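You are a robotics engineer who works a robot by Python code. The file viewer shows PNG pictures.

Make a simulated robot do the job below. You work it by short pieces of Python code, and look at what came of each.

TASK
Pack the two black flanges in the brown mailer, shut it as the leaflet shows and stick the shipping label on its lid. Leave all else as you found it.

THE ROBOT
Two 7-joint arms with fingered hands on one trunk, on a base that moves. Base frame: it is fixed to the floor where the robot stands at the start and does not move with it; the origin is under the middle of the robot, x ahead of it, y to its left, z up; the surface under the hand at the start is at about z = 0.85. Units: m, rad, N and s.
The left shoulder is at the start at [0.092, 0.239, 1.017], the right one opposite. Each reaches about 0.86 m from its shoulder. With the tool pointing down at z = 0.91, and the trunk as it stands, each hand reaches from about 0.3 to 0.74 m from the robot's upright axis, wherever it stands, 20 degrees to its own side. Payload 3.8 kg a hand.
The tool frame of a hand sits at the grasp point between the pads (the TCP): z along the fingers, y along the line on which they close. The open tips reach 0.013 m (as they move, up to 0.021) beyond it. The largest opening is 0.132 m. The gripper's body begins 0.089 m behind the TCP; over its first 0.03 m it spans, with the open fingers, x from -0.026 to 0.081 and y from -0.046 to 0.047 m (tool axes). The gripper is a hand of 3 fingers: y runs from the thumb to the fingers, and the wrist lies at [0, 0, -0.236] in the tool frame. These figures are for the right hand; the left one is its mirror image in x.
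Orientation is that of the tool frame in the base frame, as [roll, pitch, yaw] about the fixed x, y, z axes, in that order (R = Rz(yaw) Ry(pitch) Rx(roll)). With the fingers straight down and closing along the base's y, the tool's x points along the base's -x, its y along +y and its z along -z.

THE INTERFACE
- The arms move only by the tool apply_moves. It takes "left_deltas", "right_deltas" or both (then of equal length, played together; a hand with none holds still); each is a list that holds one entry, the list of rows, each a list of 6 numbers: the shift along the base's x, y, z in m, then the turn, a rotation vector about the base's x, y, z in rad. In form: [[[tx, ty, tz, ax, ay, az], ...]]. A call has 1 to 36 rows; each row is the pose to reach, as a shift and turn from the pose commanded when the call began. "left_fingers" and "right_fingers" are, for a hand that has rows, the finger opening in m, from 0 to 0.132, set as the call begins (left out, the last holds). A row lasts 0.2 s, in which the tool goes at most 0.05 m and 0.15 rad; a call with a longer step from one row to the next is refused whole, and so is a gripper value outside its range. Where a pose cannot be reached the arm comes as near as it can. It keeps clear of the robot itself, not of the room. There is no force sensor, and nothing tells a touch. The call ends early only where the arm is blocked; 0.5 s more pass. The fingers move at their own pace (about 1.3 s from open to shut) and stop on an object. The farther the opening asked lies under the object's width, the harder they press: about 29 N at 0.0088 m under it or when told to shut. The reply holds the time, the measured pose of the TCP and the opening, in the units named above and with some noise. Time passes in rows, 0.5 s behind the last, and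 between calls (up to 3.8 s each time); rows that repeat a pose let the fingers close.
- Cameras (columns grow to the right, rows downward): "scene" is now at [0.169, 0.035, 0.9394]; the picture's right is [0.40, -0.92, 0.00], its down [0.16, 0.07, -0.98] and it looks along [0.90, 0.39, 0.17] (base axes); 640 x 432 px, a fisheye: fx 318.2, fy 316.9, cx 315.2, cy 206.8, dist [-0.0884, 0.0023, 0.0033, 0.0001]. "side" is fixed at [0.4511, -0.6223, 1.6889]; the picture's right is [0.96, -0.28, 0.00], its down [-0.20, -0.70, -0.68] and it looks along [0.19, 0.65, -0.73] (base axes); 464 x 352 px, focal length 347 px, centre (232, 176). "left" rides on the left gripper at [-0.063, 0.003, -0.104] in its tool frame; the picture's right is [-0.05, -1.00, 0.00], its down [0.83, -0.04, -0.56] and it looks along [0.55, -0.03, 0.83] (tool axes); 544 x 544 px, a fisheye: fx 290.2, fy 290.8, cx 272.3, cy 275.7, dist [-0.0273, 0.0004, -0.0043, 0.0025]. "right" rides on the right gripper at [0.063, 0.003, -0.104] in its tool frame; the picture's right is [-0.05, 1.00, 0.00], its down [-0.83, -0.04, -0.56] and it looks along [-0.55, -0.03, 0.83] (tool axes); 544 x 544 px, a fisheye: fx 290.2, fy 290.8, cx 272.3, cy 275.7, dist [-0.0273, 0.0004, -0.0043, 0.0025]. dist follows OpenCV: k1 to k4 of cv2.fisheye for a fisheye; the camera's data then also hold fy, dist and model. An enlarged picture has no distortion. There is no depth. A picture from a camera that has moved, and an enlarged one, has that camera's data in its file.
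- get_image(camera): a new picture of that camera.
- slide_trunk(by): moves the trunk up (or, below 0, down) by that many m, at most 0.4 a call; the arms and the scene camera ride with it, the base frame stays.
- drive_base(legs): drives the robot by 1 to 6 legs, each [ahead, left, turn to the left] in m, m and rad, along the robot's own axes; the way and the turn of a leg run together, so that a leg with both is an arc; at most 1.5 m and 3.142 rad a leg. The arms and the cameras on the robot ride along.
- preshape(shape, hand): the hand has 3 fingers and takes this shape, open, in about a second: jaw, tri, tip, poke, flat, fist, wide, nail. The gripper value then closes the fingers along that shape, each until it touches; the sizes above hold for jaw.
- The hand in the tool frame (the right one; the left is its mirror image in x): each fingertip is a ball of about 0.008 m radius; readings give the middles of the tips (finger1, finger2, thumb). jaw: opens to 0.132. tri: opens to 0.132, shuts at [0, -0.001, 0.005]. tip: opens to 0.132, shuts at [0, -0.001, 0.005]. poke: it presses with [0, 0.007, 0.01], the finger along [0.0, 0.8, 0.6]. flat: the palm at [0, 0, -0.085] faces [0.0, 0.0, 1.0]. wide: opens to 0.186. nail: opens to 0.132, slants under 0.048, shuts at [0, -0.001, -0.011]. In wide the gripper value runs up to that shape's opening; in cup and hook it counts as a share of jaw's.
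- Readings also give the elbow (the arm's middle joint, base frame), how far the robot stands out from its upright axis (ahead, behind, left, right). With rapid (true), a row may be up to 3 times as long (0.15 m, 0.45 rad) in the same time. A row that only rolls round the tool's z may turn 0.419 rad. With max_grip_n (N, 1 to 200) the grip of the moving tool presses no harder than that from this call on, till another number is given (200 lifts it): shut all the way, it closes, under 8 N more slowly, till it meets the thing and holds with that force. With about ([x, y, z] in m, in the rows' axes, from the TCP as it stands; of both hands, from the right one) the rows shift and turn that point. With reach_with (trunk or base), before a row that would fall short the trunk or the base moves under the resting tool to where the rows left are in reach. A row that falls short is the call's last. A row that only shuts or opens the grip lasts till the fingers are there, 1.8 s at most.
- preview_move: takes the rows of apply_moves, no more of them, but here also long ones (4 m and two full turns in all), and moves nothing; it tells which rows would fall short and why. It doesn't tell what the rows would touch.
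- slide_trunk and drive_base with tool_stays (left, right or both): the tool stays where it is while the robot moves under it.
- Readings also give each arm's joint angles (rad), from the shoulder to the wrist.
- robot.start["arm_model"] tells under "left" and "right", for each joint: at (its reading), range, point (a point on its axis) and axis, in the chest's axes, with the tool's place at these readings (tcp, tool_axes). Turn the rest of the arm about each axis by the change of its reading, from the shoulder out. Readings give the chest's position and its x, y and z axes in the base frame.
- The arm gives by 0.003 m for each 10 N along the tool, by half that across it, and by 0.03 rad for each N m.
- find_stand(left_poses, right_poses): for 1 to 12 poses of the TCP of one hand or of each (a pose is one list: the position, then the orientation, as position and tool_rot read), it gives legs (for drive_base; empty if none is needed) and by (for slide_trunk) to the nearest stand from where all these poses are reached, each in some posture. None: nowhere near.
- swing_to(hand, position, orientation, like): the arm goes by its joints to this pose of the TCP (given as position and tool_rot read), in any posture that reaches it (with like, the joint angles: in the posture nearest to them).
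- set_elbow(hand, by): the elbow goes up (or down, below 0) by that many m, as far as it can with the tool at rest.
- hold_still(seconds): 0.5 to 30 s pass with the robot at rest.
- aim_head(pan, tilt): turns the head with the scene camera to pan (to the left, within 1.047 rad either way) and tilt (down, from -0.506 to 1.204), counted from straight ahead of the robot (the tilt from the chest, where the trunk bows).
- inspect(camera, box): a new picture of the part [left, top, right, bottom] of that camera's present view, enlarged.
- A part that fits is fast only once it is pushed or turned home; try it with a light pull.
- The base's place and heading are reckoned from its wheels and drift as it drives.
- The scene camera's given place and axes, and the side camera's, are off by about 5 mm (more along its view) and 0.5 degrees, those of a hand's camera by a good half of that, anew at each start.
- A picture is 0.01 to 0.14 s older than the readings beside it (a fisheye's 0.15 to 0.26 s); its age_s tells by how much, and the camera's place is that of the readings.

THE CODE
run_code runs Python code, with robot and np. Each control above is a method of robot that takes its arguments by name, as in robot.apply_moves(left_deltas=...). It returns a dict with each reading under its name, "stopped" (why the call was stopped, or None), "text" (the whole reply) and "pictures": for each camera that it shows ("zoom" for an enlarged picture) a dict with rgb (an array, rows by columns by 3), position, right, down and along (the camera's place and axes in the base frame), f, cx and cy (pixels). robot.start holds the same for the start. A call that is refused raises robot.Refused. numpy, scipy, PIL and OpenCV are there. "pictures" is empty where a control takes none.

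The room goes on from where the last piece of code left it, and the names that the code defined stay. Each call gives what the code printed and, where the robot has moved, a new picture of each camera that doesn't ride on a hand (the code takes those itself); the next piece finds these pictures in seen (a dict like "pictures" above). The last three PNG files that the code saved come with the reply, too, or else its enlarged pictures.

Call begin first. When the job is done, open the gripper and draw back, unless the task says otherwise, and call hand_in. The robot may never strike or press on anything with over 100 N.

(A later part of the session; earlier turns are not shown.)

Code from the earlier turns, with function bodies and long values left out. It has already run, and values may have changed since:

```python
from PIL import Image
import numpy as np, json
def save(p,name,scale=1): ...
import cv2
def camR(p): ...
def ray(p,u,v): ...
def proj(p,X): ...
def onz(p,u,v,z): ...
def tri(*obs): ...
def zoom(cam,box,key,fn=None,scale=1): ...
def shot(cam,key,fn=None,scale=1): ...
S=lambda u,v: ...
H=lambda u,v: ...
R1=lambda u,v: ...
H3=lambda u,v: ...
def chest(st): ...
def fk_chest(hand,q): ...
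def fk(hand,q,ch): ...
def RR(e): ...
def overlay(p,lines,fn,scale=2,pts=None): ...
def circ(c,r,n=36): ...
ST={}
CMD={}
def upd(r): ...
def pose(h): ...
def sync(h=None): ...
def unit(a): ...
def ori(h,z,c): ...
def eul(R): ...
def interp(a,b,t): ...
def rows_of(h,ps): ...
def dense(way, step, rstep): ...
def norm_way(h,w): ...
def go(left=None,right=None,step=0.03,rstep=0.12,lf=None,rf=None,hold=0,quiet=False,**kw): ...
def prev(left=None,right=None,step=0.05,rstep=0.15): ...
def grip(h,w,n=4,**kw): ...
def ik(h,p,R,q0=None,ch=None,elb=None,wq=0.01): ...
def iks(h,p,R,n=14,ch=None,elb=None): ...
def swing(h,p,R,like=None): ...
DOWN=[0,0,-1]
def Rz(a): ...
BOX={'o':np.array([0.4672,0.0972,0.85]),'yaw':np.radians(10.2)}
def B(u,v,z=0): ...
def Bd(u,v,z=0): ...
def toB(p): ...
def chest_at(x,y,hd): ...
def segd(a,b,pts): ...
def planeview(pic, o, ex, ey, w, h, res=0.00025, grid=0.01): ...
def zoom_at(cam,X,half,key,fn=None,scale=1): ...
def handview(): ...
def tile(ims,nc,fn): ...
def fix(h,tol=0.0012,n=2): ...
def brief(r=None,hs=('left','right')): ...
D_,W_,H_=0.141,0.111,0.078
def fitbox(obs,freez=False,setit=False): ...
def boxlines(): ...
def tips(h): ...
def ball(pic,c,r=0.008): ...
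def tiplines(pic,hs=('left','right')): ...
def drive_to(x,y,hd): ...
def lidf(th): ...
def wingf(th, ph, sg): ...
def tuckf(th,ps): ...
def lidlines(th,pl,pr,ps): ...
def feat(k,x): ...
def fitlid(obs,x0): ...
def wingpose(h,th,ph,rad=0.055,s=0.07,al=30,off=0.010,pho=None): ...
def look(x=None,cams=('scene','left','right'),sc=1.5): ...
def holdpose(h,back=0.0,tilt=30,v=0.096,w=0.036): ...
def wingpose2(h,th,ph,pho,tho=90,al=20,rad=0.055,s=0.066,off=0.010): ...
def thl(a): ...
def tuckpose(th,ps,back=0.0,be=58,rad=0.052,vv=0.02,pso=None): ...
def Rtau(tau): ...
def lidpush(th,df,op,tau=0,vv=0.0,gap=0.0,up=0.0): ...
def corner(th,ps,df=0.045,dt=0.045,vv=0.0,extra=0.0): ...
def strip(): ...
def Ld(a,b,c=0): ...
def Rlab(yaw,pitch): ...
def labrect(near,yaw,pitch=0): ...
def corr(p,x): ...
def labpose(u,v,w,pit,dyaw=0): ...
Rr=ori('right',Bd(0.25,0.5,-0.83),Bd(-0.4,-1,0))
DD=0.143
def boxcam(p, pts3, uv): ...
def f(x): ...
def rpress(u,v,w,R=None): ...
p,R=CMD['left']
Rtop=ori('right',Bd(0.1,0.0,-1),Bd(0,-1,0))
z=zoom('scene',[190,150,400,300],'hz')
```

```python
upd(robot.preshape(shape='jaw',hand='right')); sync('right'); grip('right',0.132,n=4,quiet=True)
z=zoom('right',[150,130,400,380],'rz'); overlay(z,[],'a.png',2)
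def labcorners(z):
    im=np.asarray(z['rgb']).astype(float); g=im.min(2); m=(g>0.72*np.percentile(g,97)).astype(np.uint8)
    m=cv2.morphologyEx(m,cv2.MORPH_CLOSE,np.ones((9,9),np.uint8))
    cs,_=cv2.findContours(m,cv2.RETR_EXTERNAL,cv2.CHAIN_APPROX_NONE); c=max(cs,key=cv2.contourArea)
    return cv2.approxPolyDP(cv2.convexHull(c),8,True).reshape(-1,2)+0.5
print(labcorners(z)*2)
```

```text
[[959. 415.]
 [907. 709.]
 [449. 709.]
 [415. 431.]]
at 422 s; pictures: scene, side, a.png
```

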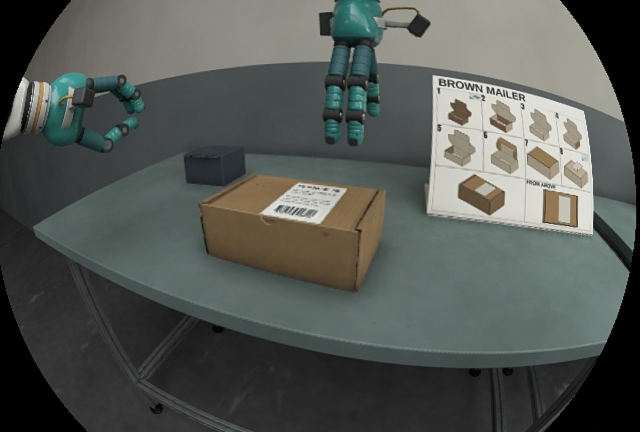

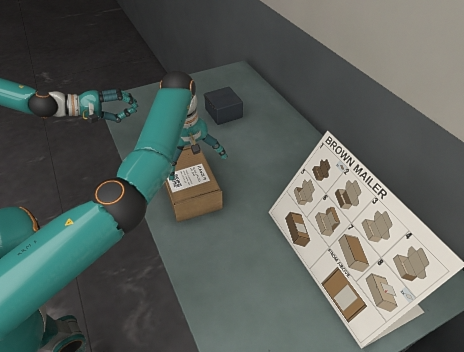

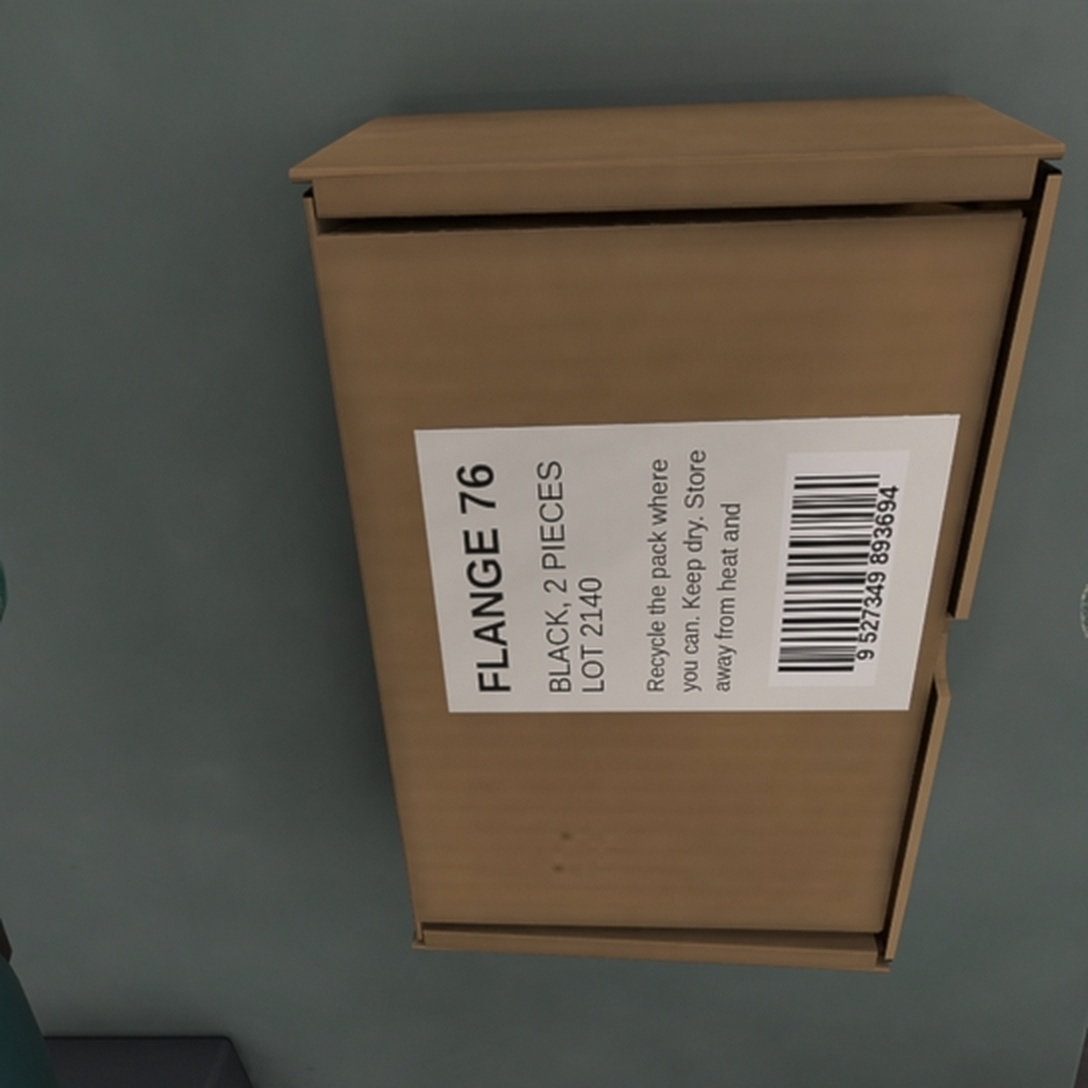

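```python
zc=boxcam(z,[(DD,-W_,.079),(0,-W_,.079),(0,W_,.079),(DD,W_,.079)],np.array([(289,172),(1065,148),(890,971),(412,946)])/2)
for (u,v),w in zip([(414,430),(449,712),(909,710),(960,414)],[0.0785,0.0785,0.075,0.075]): print(toB(onz(zc,u/2,v/2,0.85+w)))
print('lid front corners',toB(onz(zc,1024/2,211/2,0.9245)),toB(onz(zc,882/2,932/2,0.9245)))
```

```text
cam corr [-0.0003  0.003   0.0005 -0.0017  0.0045 -0.009 ] res [-0.   0.3  0.  -0.4 -0.5  0.1  0.5  0.1]
[ 0.1242 -0.058   0.0785]
[0.1234 0.0197 0.0785]
[0.0073 0.0179 0.075 ]
[ 0.0083 -0.0596  0.075 ]
lid front corners [ 0.0035 -0.0995  0.0745] [0.0028 0.0994 0.0745]
at 422 s; pictures: none, as the robot has not moved
```

```python
go(right=[(B(0.11,-0.07,0.17),Rr)],step=0.015,quiet=True)
upd(robot.preshape(shape='flat',hand='right')); sync('right'); grip('right',0.0,n=5,quiet=True); T1=np.array(ST['right_fingertips'][0]); print(T1)
go(right=[rpress(0.108,-0.021,0.095)],step=0.01,hold=2,quiet=True); fix('right')
def crop():
    z=zoom('scene',[255,175,375,255],'hz'); return np.asarray(z['rgb']).astype(np.uint8),z
im0,z0=crop(); Image.fromarray(im0).save('a.png')
def lpos(z,im):
    # barcode patch shift, relative to the box's front right corner patch
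    out=[]
    for c,hw in ((B(0.028,-0.02,0.076),(60,22)),(B(0.0,-0.105,0.075),(30,30))):
        u,v=proj(z0,c)[0].astype(int); T=cv2.cvtColor(im0[v-hw[1]:v+hw[1],u-hw[0]:u+hw[0]],cv2.COLOR_RGB2GRAY)
        r=cv2.matchTemplate(cv2.cvtColor(im,cv2.COLOR_RGB2GRAY),T,cv2.TM_CCOEFF_NORMED); _,mx,_,loc=cv2.minMaxLoc(r)
        out.append(toB(onz(z0,loc[0]+hw[0],loc[1]+hw[1],c[2]))-toB(onz(z0,u,v,c[2])))
    return (out[0]-out[1])[:2],out[1][:2]
for w in (0.086,0.0845,0.083,0.0815,0.080):
    go(right=[rpress(0.108,-0.021,w)],step=0.002,hold=2,quiet=True); t0=toB(tips('right')[0])
    go(right=[rpress(0.1135,-0.021,w)],step=0.001,hold=1,quiet=True); t1=toB(tips('right')[0]); ft=ST['right_fingertips'][0]
    go(right=[rpress(0.1135,-0.021,0.092),rpress(0.108,-0.021,0.092)],step=0.003,hold=1,quiet=True)
    im,z=crop(); d,b=lpos(z,im); print(w,t0-[0,0,0.008],t1-[0,0,0.008],ft,'label moved',d,'box',b)
    if np.linalg.norm(d)>0.0015 or np.linalg.norm(b)>0.003: break
Image.fromarray(im).save('b.png')
```

```text
[0.0114 0.0248 0.0149]
0.086 [ 0.1081 -0.0219  0.0857] [ 0.1136 -0.0218  0.0874] [0.0114, 0.0248, 0.0149] label moved [0. 0.] box [0. 0.]
0.0845 [ 0.108  -0.0237  0.0852] [ 0.1143 -0.0214  0.0859] [0.0114, 0.0248, 0.0149] label moved [0.0004 0.0001] box [-0.0003 -0.0003]
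0.083 [ 0.1086 -0.022   0.0836] [ 0.1152 -0.0226  0.0835] [0.0114, 0.0248, 0.0149] label moved [ 0.0001 -0.0002] box [0. 0.]
0.0815 [ 0.1093 -0.0207  0.0828] [ 0.1137 -0.0218  0.0839] [0.0114, 0.0248, 0.0149] label moved [-0.0006 -0.0001] box [ 0.0001 -0.0002]
0.08 [ 0.1076 -0.0209  0.0822] [ 0.1133 -0.0206  0.0817] [0.0122, 0.024, 0.016] label moved [-0.0005 -0.0002] box [0. 0.]
at 457 s; pictures: scene, side, a.png, b.png
```

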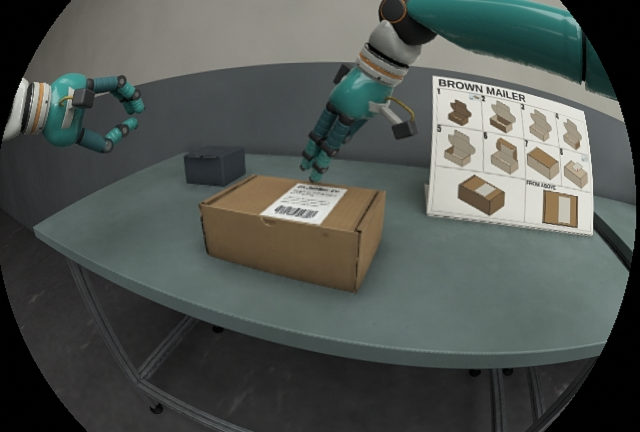

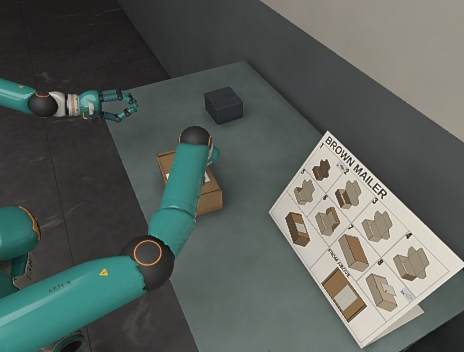

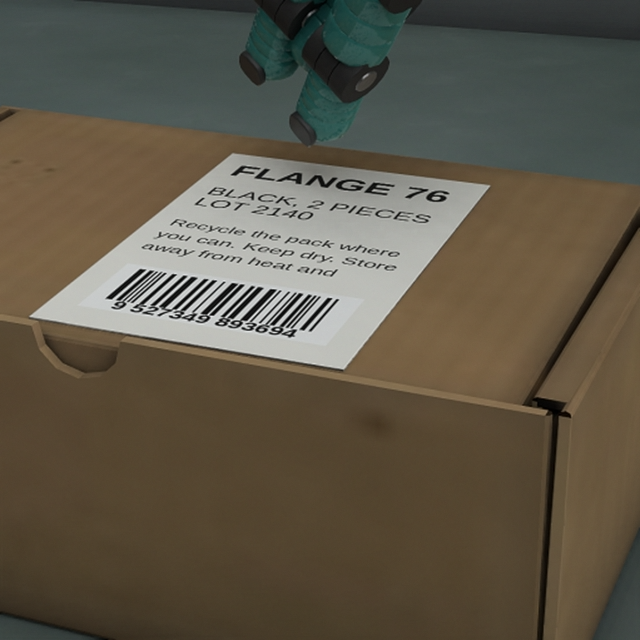

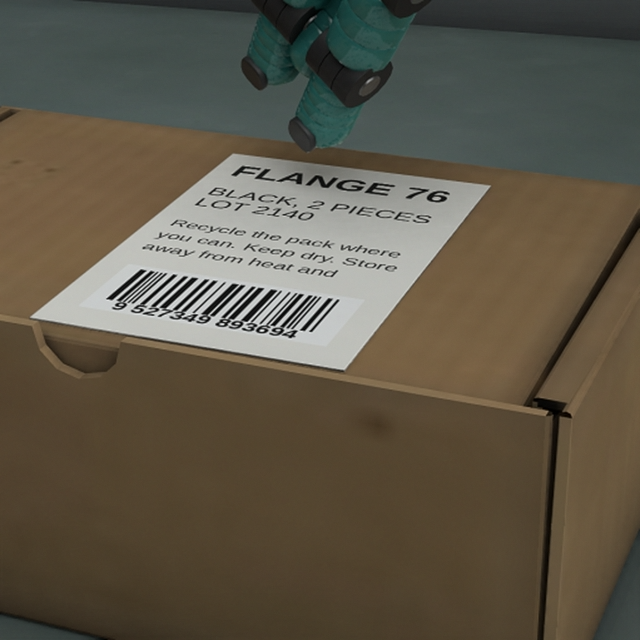

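```python
ims=[]
for w in (0.0785,0.077,0.0755):
    go(right=[rpress(0.108,-0.021,w)],step=0.002,hold=2,quiet=True); t0=toB(tips('right')[0])
    go(right=[rpress(0.1135,-0.021,w)],step=0.001,hold=1,quiet=True); t1=toB(tips('right')[0]); ft=ST['right_fingertips'][0]
    ims.append(Image.fromarray(crop()[0][80:400]))
    go(right=[rpress(0.1135,-0.021,0.092),rpress(0.108,-0.021,0.092)],step=0.003,hold=1,quiet=True)
    im,z=crop(); d,b=lpos(z,im); print(w,t0-[0,0,0.008],t1-[0,0,0.008],ft,'label moved',d,'box',b)
    if np.linalg.norm(d)>0.0015 or np.linalg.norm(b)>0.002: break
tile(ims,1,'a.png'); Image.fromarray(im).save('b.png')
```

```text
0.0785 [ 0.1083 -0.0196  0.0831] [ 0.1252 -0.0256  0.0832] [0.0123, 0.0116, 0.015] label moved [ 0. -0.] box [ 0.0001 -0.0002]
0.077 [ 0.1222 -0.0299  0.0835] [ 0.1337 -0.0305  0.0827] [0.0118, 0.0019, 0.0125] label moved [ 0. -0.] box [ 0.0001 -0.0002]
0.0755 [ 0.1298 -0.0323  0.0834] [ 0.132  -0.0297  0.0824] [0.0121, 0.0058, 0.0138] label moved [ 0.0001 -0.0002] box [0. 0.]
at 476 s; pictures: scene, side, a.png, b.png
```

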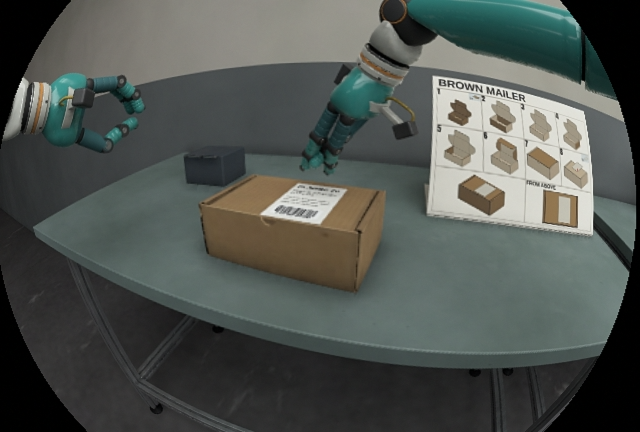

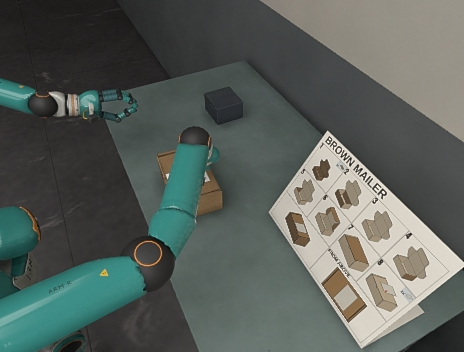

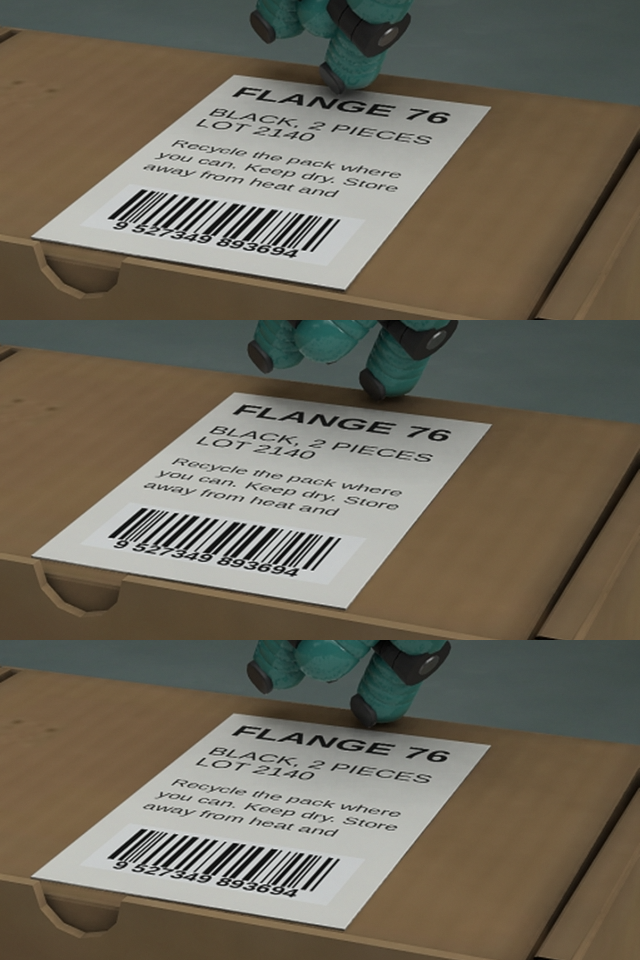

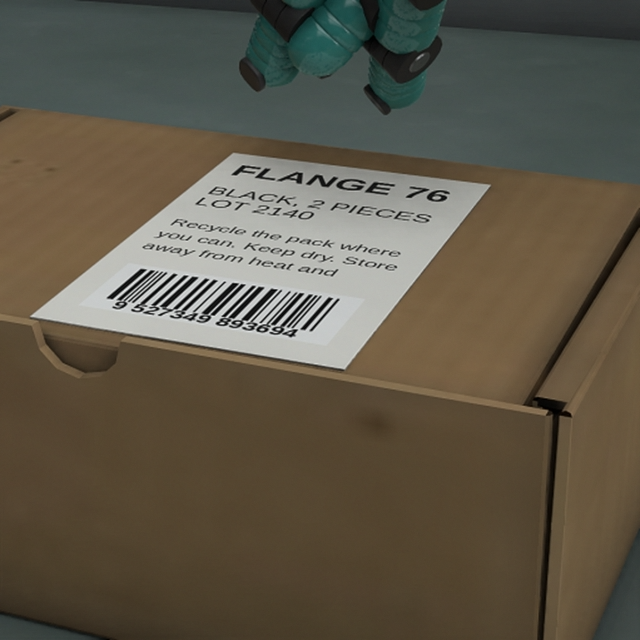

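```python
go(right=[(CMD['right'][0]+[0,0,0.06],None),(B(0.0,-0.3,0.25),ori('right',Bd(0.1,0.2,-0.97),Bd(-1,0,0)))],step=0.02,quiet=True)
upd(robot.preshape(shape='jaw',hand='right')); sync()
go(left=[(B(-0.05,0.22,0.26),ori('left',Bd(0.5,0,-0.87),Bd(0,-1,0))),(B(-0.12,0.12,0.28),ori('left',DOWN,Bd(-1,-0.3,0)))],lf=0.132,quiet=True); brief()
t=B(-0.385,-0.03); drive_to(t[0],t[1],BOX['yaw']); upd(robot.aim_head(pan=0.0,tilt=0.5)); brief()
sc=shot('scene','scene'); overlay(sc,boxlines(),'a.png',2)
```

```text
left [0.3185 0.2103 1.1296] err [-0.0016 -0.0006 -0.0004] 0.013 open 0.1306 q [ 1.64  1.27 -1.04  1.77  1.85 -1.83 -0.59] elb [0.06 0.34 1.28]
right [ 0.481  -0.1951  1.0977] err [-0.0006  0.0009  0.0005] 0.0 open 0.1314 q [ 1.46  1.14 -0.86  1.86  1.7  -1.64 -0.26] elb [ 0.39 -0.52  1.23]
None [0.0774, 0.0309, 0.087]
left [0.4807 0.3319 1.1298] err [ 0.     -0.0001  0.    ] 0.002 open 0.1306 q [ 1.64  1.27 -1.04  1.77  1.84 -1.83 -0.59] elb [0.27 0.52 1.28]
right [ 0.5422 -0.1018  1.0982] err [-0.0001 -0.0001  0.    ] 0.002 open 0.1314 q [ 1.46  1.14 -0.86  1.86  1.71 -1.64 -0.26] elb [ 0.37 -0.4   1.23]
at 490 s; pictures: scene, side, a.png
```

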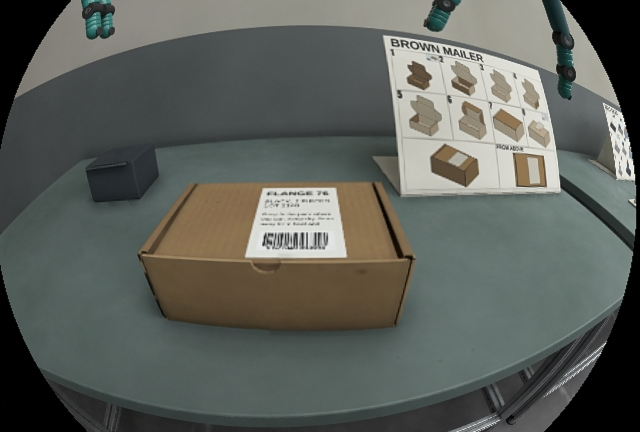

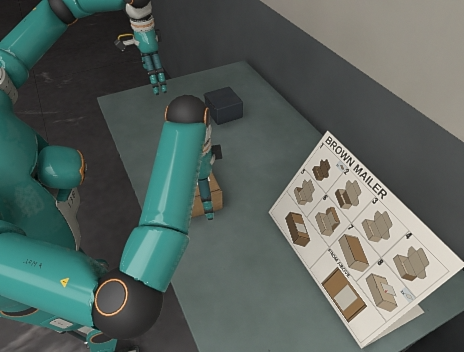

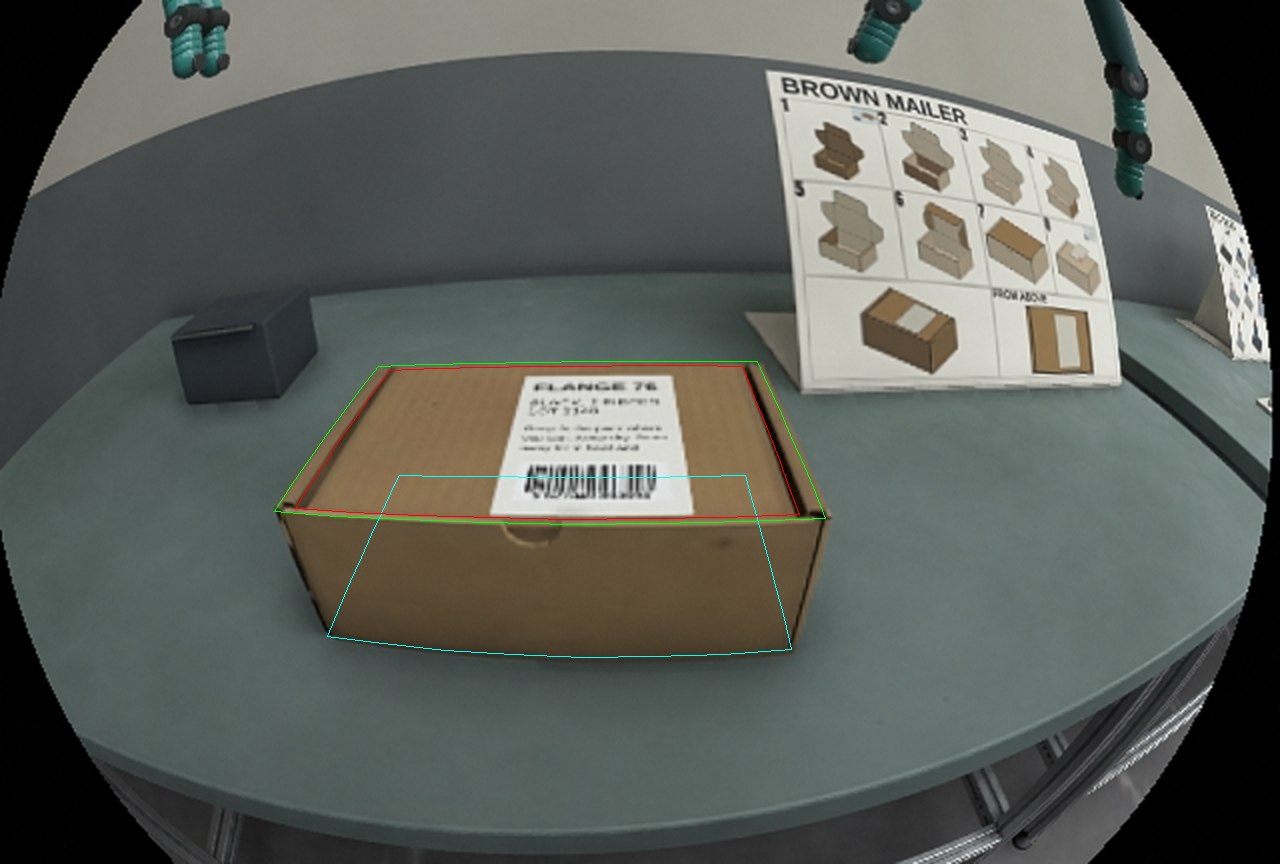

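```python
BOX['o']+=Bd(0,-0.001)
def lidw(u): return 0.0785+0.0045*u/0.11
def pressrow(h,u,v,depth=0.0045):
    R=ori(h,DOWN,Bd(-1,0)); top=(B(u,v,lidw(u)+0.0125+0.009),R)
    go(**{h:[top]},step=0.012,hold=1,quiet=True); fix(h,tol=0.002,n=1)
    go(**{h:[(B(u,v,lidw(u)+0.0125-depth),R)]},step=0.003,hold=3,quiet=True)
    print(h,u,v,'tcp',toB(pose(h)[0]),'lag',(pose(h)[0]-CMD[h][0])[2].round(4),'tips',(np.array([toB(t)[2] for t in tips(h)])-0.008).round(4),ST[h+'_opening'])
    go(**{h:[top]},step=0.005,quiet=True)
go(right=[(B(0.10,-0.02,0.15),ori('right',DOWN,Bd(-1,0)))],rf=0.036,max_grip_n=40,hold=2,quiet=True); fix('right')
pressrow('right',0.104,-0.021)
pressrow('right',0.084,-0.021)
zoom('scene',[200,150,400,300],'hz','a.png',1.5)
```

```text
right 0.104 -0.021 tcp [ 0.1048 -0.0207  0.0956] lag 0.0048 tips [0.0817 0.0837 0.0833] 0.0342
right 0.084 -0.021 tcp [ 0.0859 -0.0205  0.0947] lag 0.0048 tips [0.0817 0.0815 0.0824] 0.0362
at 503 s; pictures: scene, side, a.png
```

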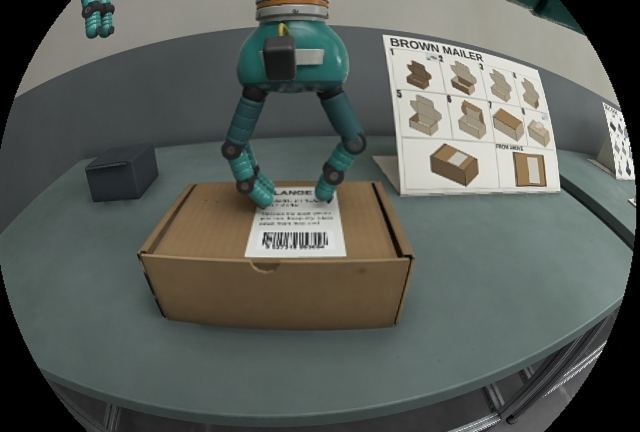

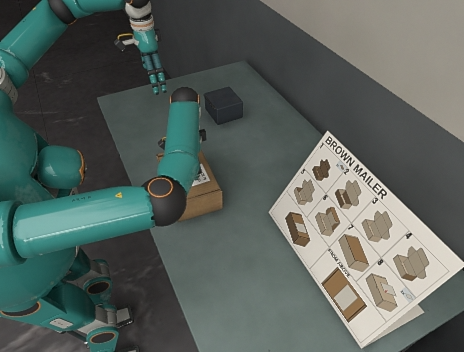

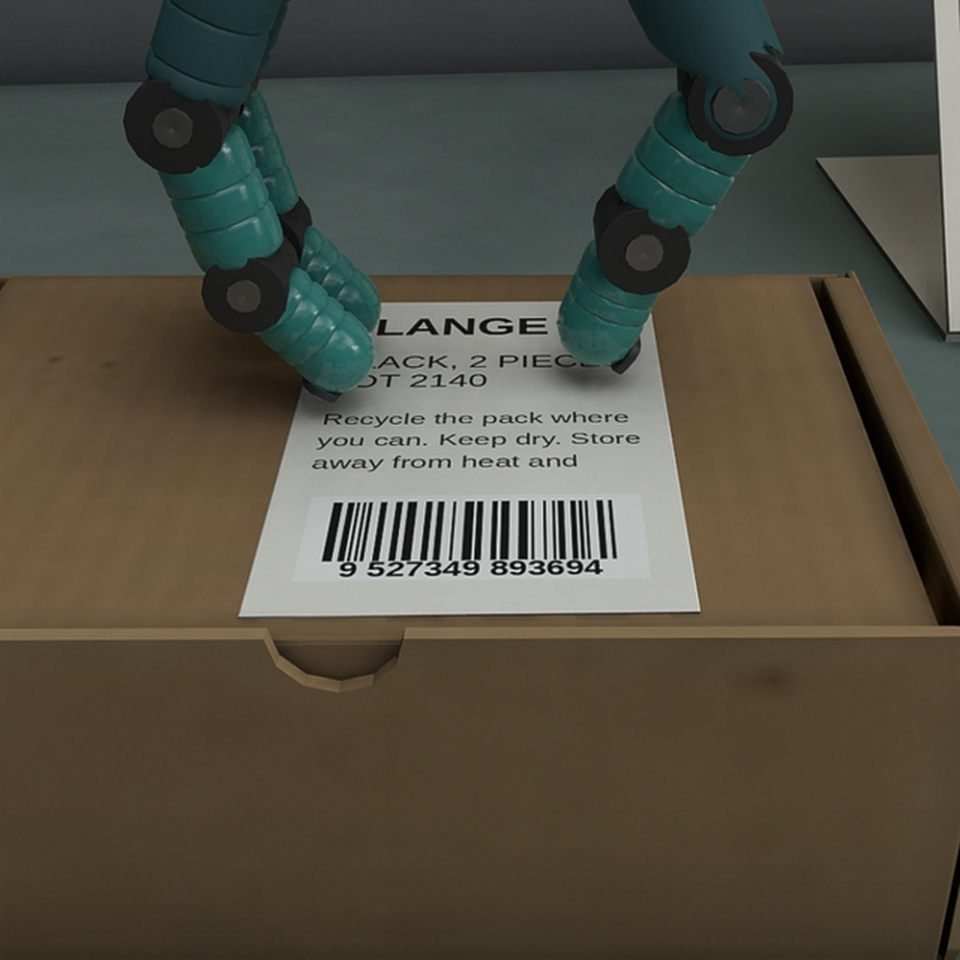

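```python
for u in (0.064,0.044,0.026): pressrow('right',u,-0.0225,depth=0.0035)
grip('right',0.008,n=4,quiet=True)
for u in (0.026,0.046,0.066,0.086,0.105): pressrow('right',u,-0.022,depth=0.003)
zoom('scene',[200,150,400,300],'hz','a.png',1.5)
```

```text
right 0.064 -0.0225 tcp [ 0.0658 -0.0211  0.0941] lag 0.004 tips [0.0811 0.0811 0.0836] 0.0376
right 0.044 -0.0225 tcp [ 0.0444 -0.0193  0.0932] lag 0.0039 tips [0.0798 0.08   0.0821] 0.0361
right 0.026 -0.0225 tcp [ 0.0261 -0.0221  0.0929] lag 0.0043 tips [0.0796 0.0802 0.0809] 0.0379
right 0.026 -0.022 tcp [ 0.0279 -0.0214  0.0927] lag 0.0036 tips [0.0793 0.0792 0.0812] 0.0077
right 0.046 -0.022 tcp [ 0.0453 -0.0221  0.0935] lag 0.0036 tips [0.0801 0.08   0.0812] 0.0082
right 0.066 -0.022 tcp [ 0.0656 -0.0219  0.0949] lag 0.0042 tips [0.0815 0.0822 0.0829] 0.0096
right 0.086 -0.022 tcp [ 0.0868 -0.0212  0.0945] lag 0.003 tips [0.0811 0.0816 0.0825] 0.0087
right 0.105 -0.022 tcp [ 0.1055 -0.0226  0.0956] lag 0.0033 tips [0.0822 0.0839 0.0839] 0.0069
at 535 s; pictures: scene, side, a.png
```

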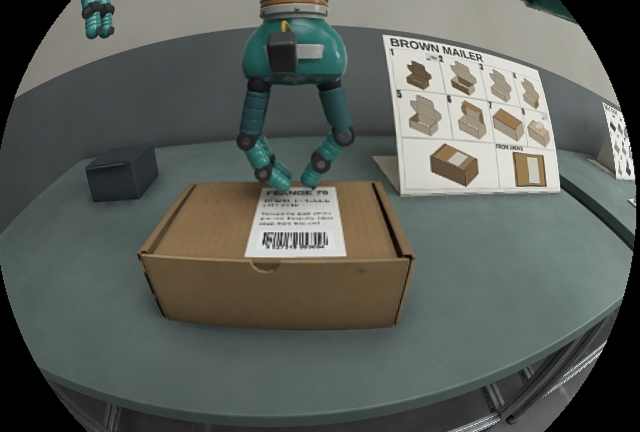

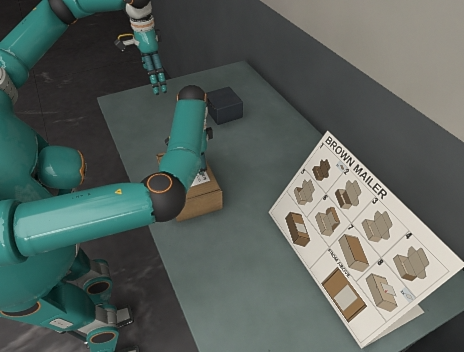

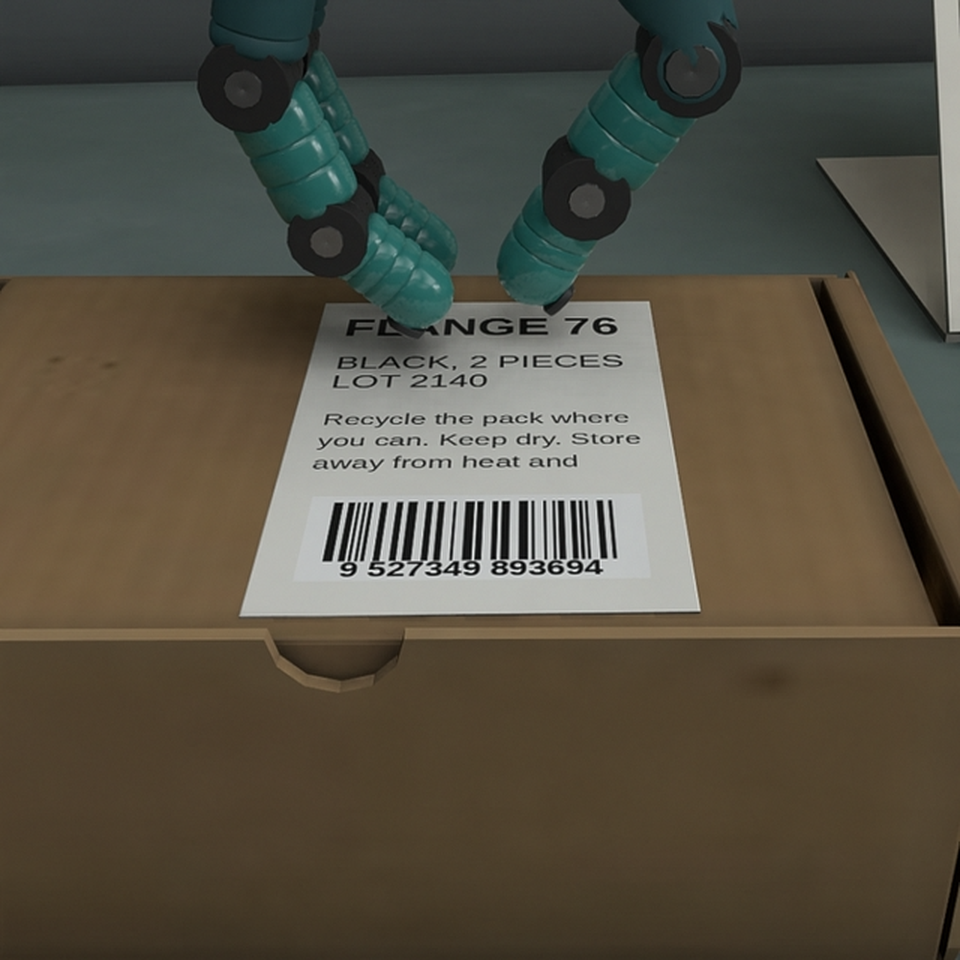

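```python
for u in (0.104,0.085,0.064,0.044,0.025): pressrow('right',u,-0.064,depth=0.003)
go(right=[(B(0.03,-0.07,0.15),None),(B(-0.02,-0.27,0.25),None)],rf=0.132,step=0.02,quiet=True)
zoom('scene',[235,225,300,275],'z1','a.png',1.5)
zoom('scene',[300,225,365,275],'z2','b.png',1.5)
go(left=[(B(0.06,0.22,0.2),ori('left',Bd(0,-0.6,-0.8),Bd(-1,0.3,0))),(B(0.065,0.13,0.12),ori('left',Bd(0,-0.6,-0.8),Bd(-0.3,1,0)))],hold=3,quiet=True); brief(hs=['left'])
zoom_at('left',B(0.07,-0.01,0.08),120,'z3','c.png',2)
```

```text
right 0.104 -0.064 tcp [ 0.1036 -0.063   0.0953] lag 0.003 tips [0.082  0.0825 0.0836] 0.0078
right 0.085 -0.064 tcp [ 0.0867 -0.0615  0.095 ] lag 0.0035 tips [0.0817 0.0813 0.0832] 0.0082
right 0.064 -0.064 tcp [ 0.0639 -0.0626  0.0932] lag 0.0026 tips [0.0799 0.0806 0.0814] 0.0091
right 0.044 -0.064 tcp [ 0.0461 -0.0614  0.0929] lag 0.0031 tips [0.0796 0.0803 0.0811] 0.0077
right 0.025 -0.064 tcp [ 0.0245 -0.0641  0.0921] lag 0.0031 tips [0.0788 0.0794 0.0804] 0.0082
left [0.5027 0.2389 0.9756] err [-0.0005  0.0001  0.0056] 0.011 open 0.1306 q [ 1.03  1.21 -0.84  1.81  1.92 -1.17 -2.08] elb [0.24 0.55 1.15]
at 562 s; pictures: scene, side, a.png, b.png, c.png
```

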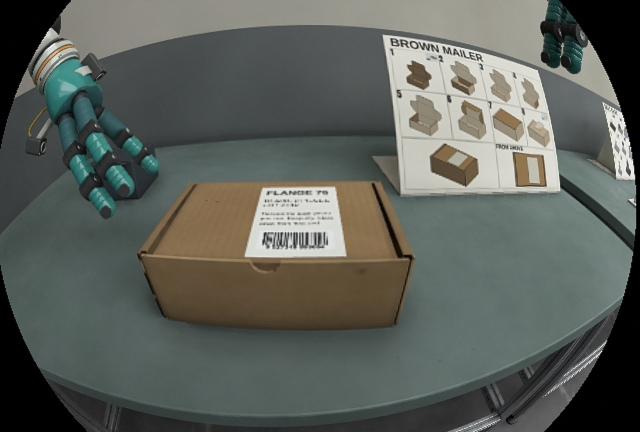

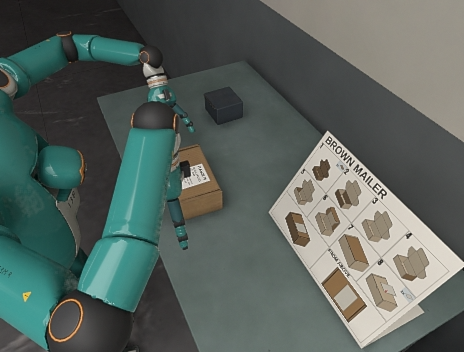

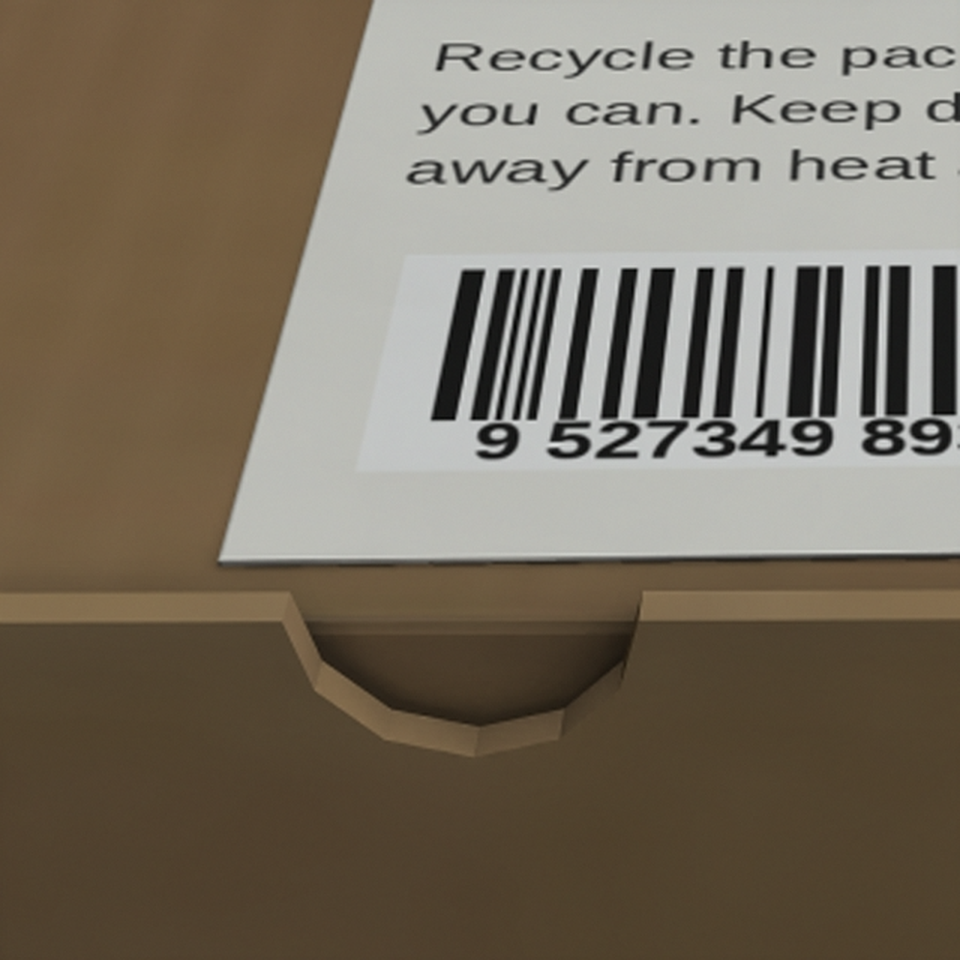

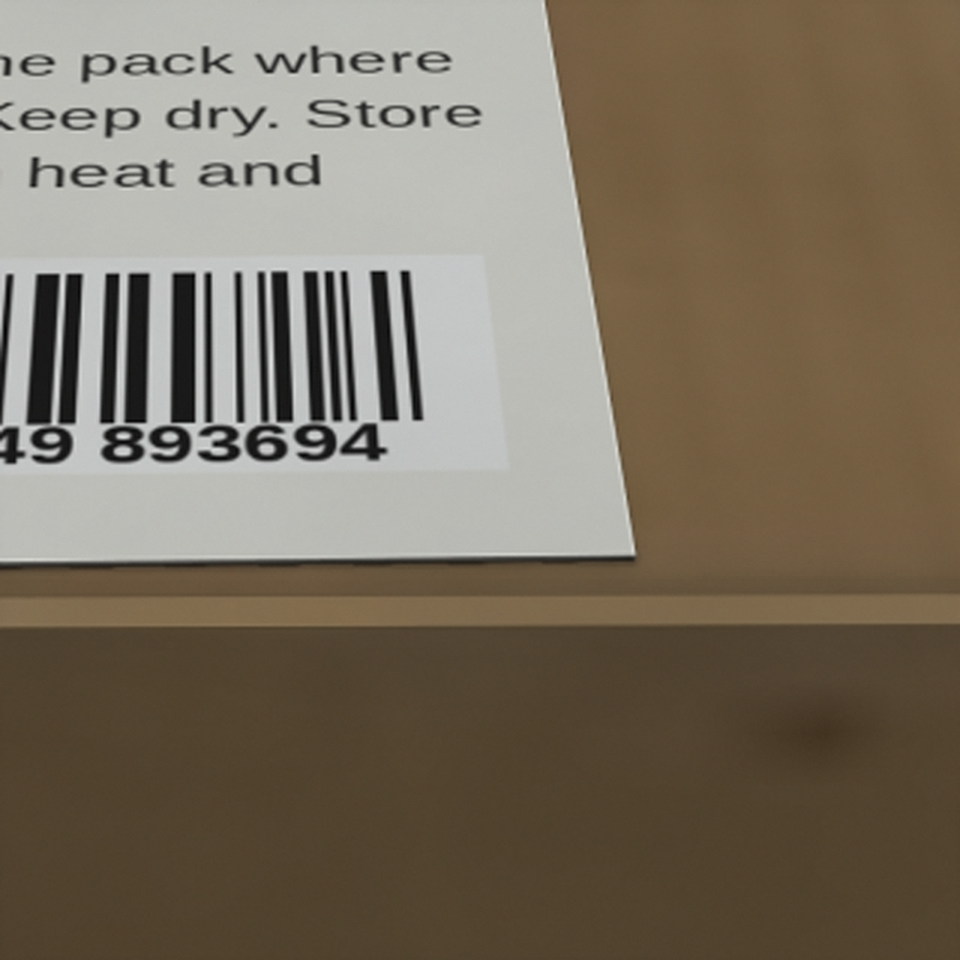

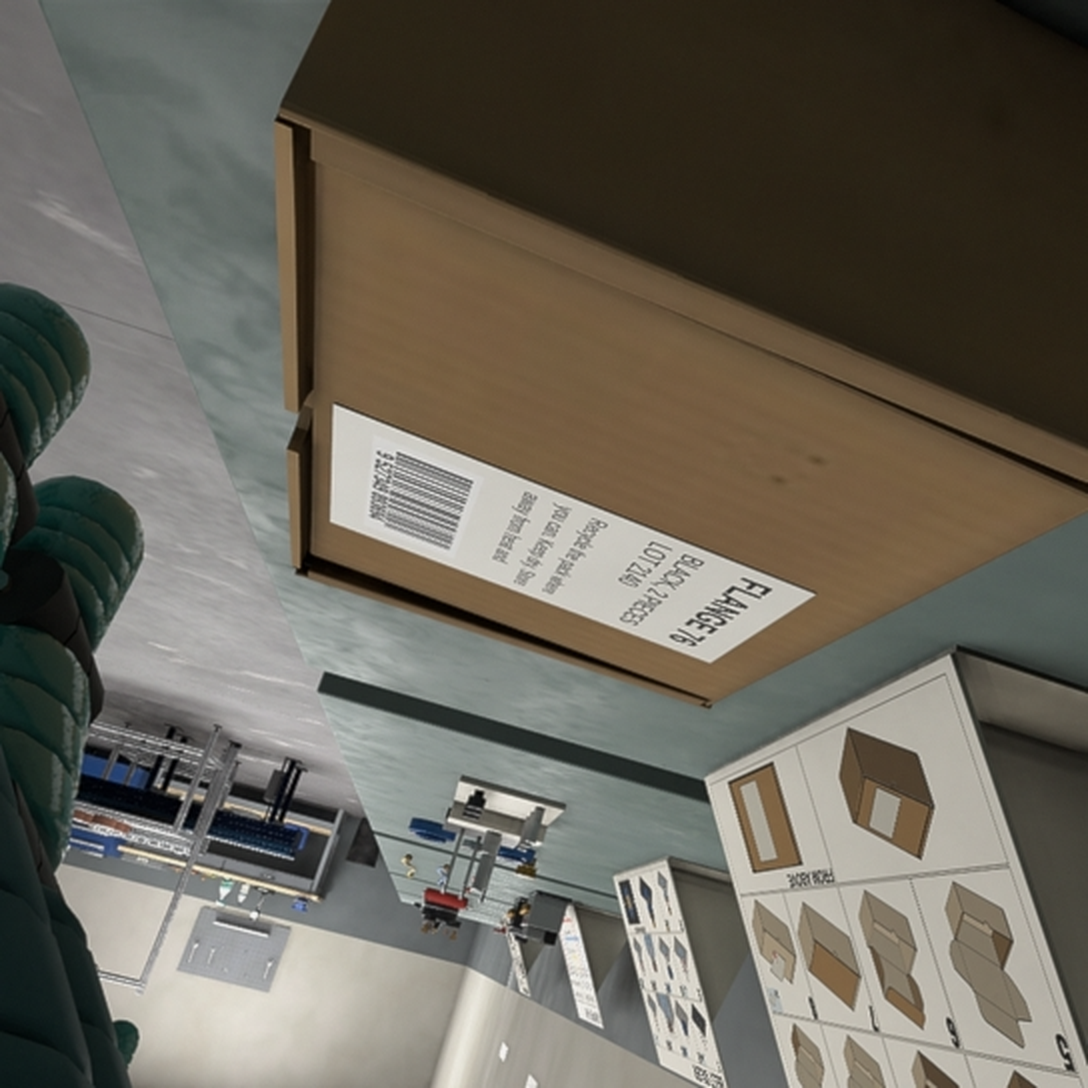

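```python
go(left=[(B(0.03,0.24,0.22),None),(B(-0.03,0.28,0.27),None)],quiet=True)
r=robot.hold_still(seconds=3)
print(r['text'])
from PIL import Image
p=robot.get_image(camera='side')['pictures']['side']
Image.fromarray(p['rgb']).resize((928,704)).save('final_side.png')
p=robot.get_image(camera='scene')['pictures']['scene']
Image.fromarray(p['rgb']).resize((1280,864)).save('final_scene.png')
```

```text
clock: 567.6
left_position: [0.393, 0.3778, 1.1273]
left_tool_rot: [2.893, -0.604, -1.032]
left_opening: 0.1306
left_shape: jaw
left_fingertips: [[-0.0122, 0.0743, 0.0043], [0.0129, 0.0727, 0.0043], [-0.0003, -0.0752, 0.0034]]
left_joint angles: [0.838, 1.847, -0.534, 1.881, 2.485, -1.386, -2.402]
left_elbow: [0.0871, 0.5827, 1.2819]
right_position: [0.4566, -0.1691, 1.1011]
right_tool_rot: [-3.135, -0.003, -3.037]
right_opening: 0.1319
right_shape: jaw
right_fingertips: [[0.012, 0.0736, 0.005], [-0.0119, 0.0745, 0.0052], [-0.0005, -0.0748, 0.0049]]
right_joint angles: [1.525, 1.321, -0.929, 2.068, 1.895, -1.796, -0.438]
right_elbow: [0.3338, -0.4315, 1.2641]
trunk travel left (down, up): [-0.484, -0.002]
robot x, y, heading: [0.0774, 0.0309, 0.087]
stands out: [0.431, 0.28, 0.619, 0.551]
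chest position: [0.0548, 0.031, 1.1851]
chest axes: [[0.99, 0.089, -0.1093], [-0.0896, 0.996, 0.0], [0.1088, 0.0098, 0.994]]
head pan, tilt: [0.002, 0.501]
at 568 s; pictures: scene, side, final_side.png, final_scene.png
```

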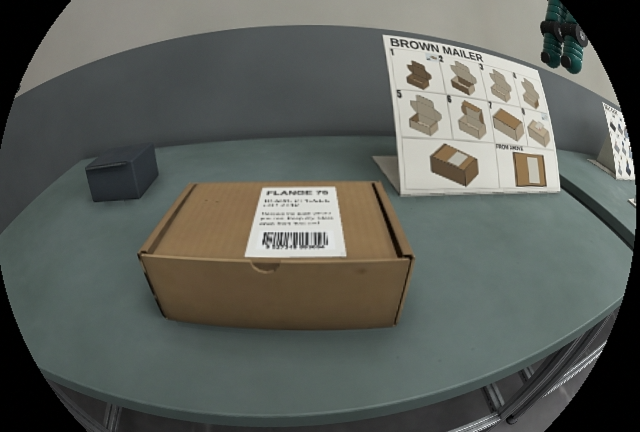

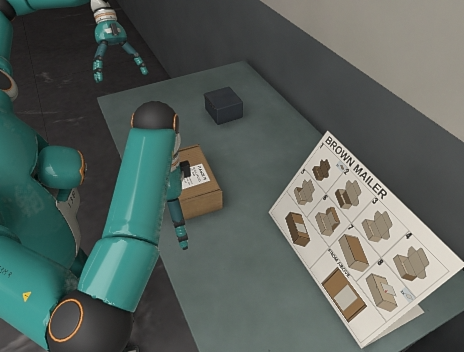

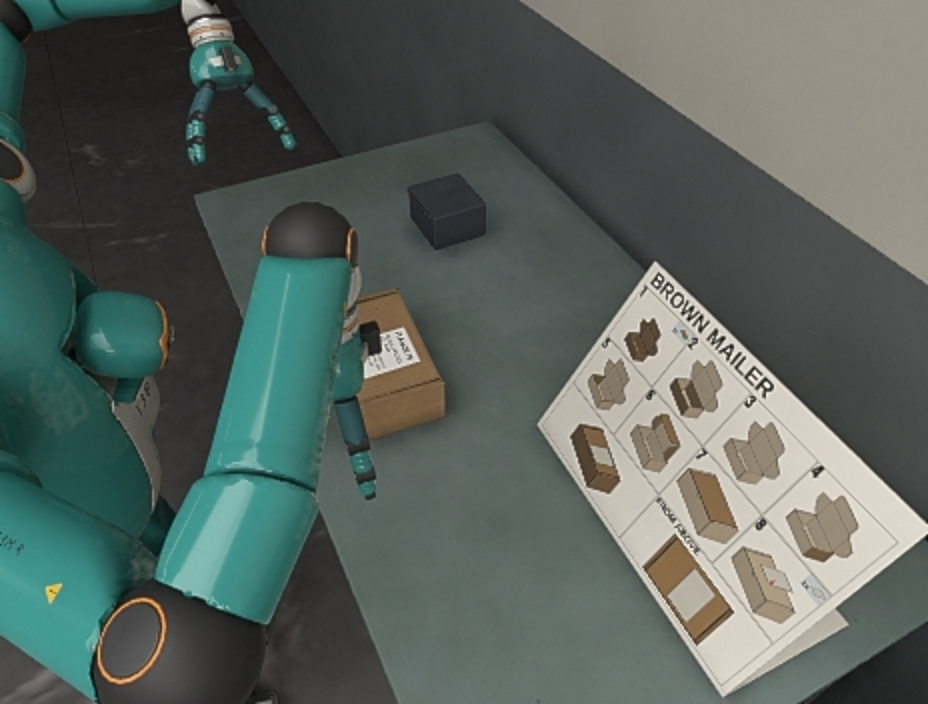

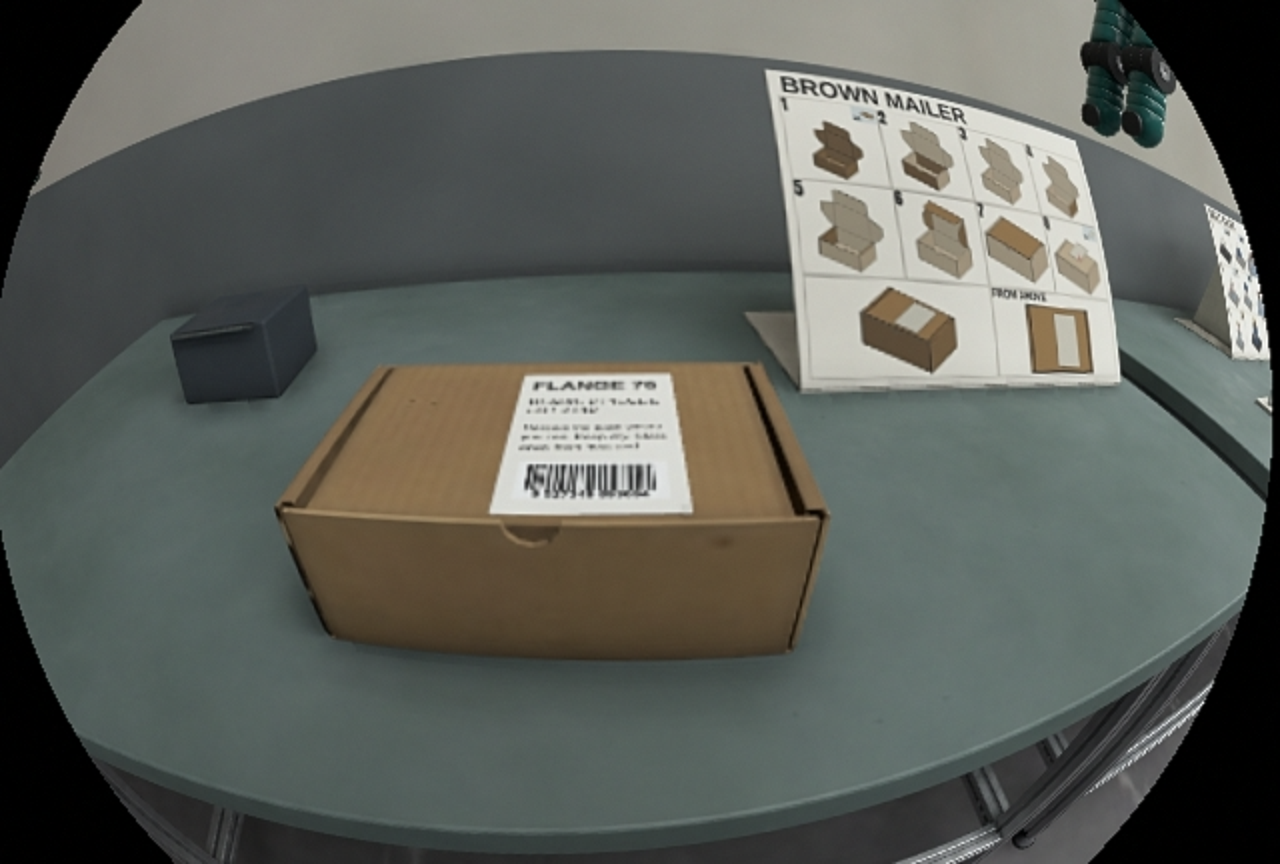

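Request:
hand_in()

```text
Handed in.
```

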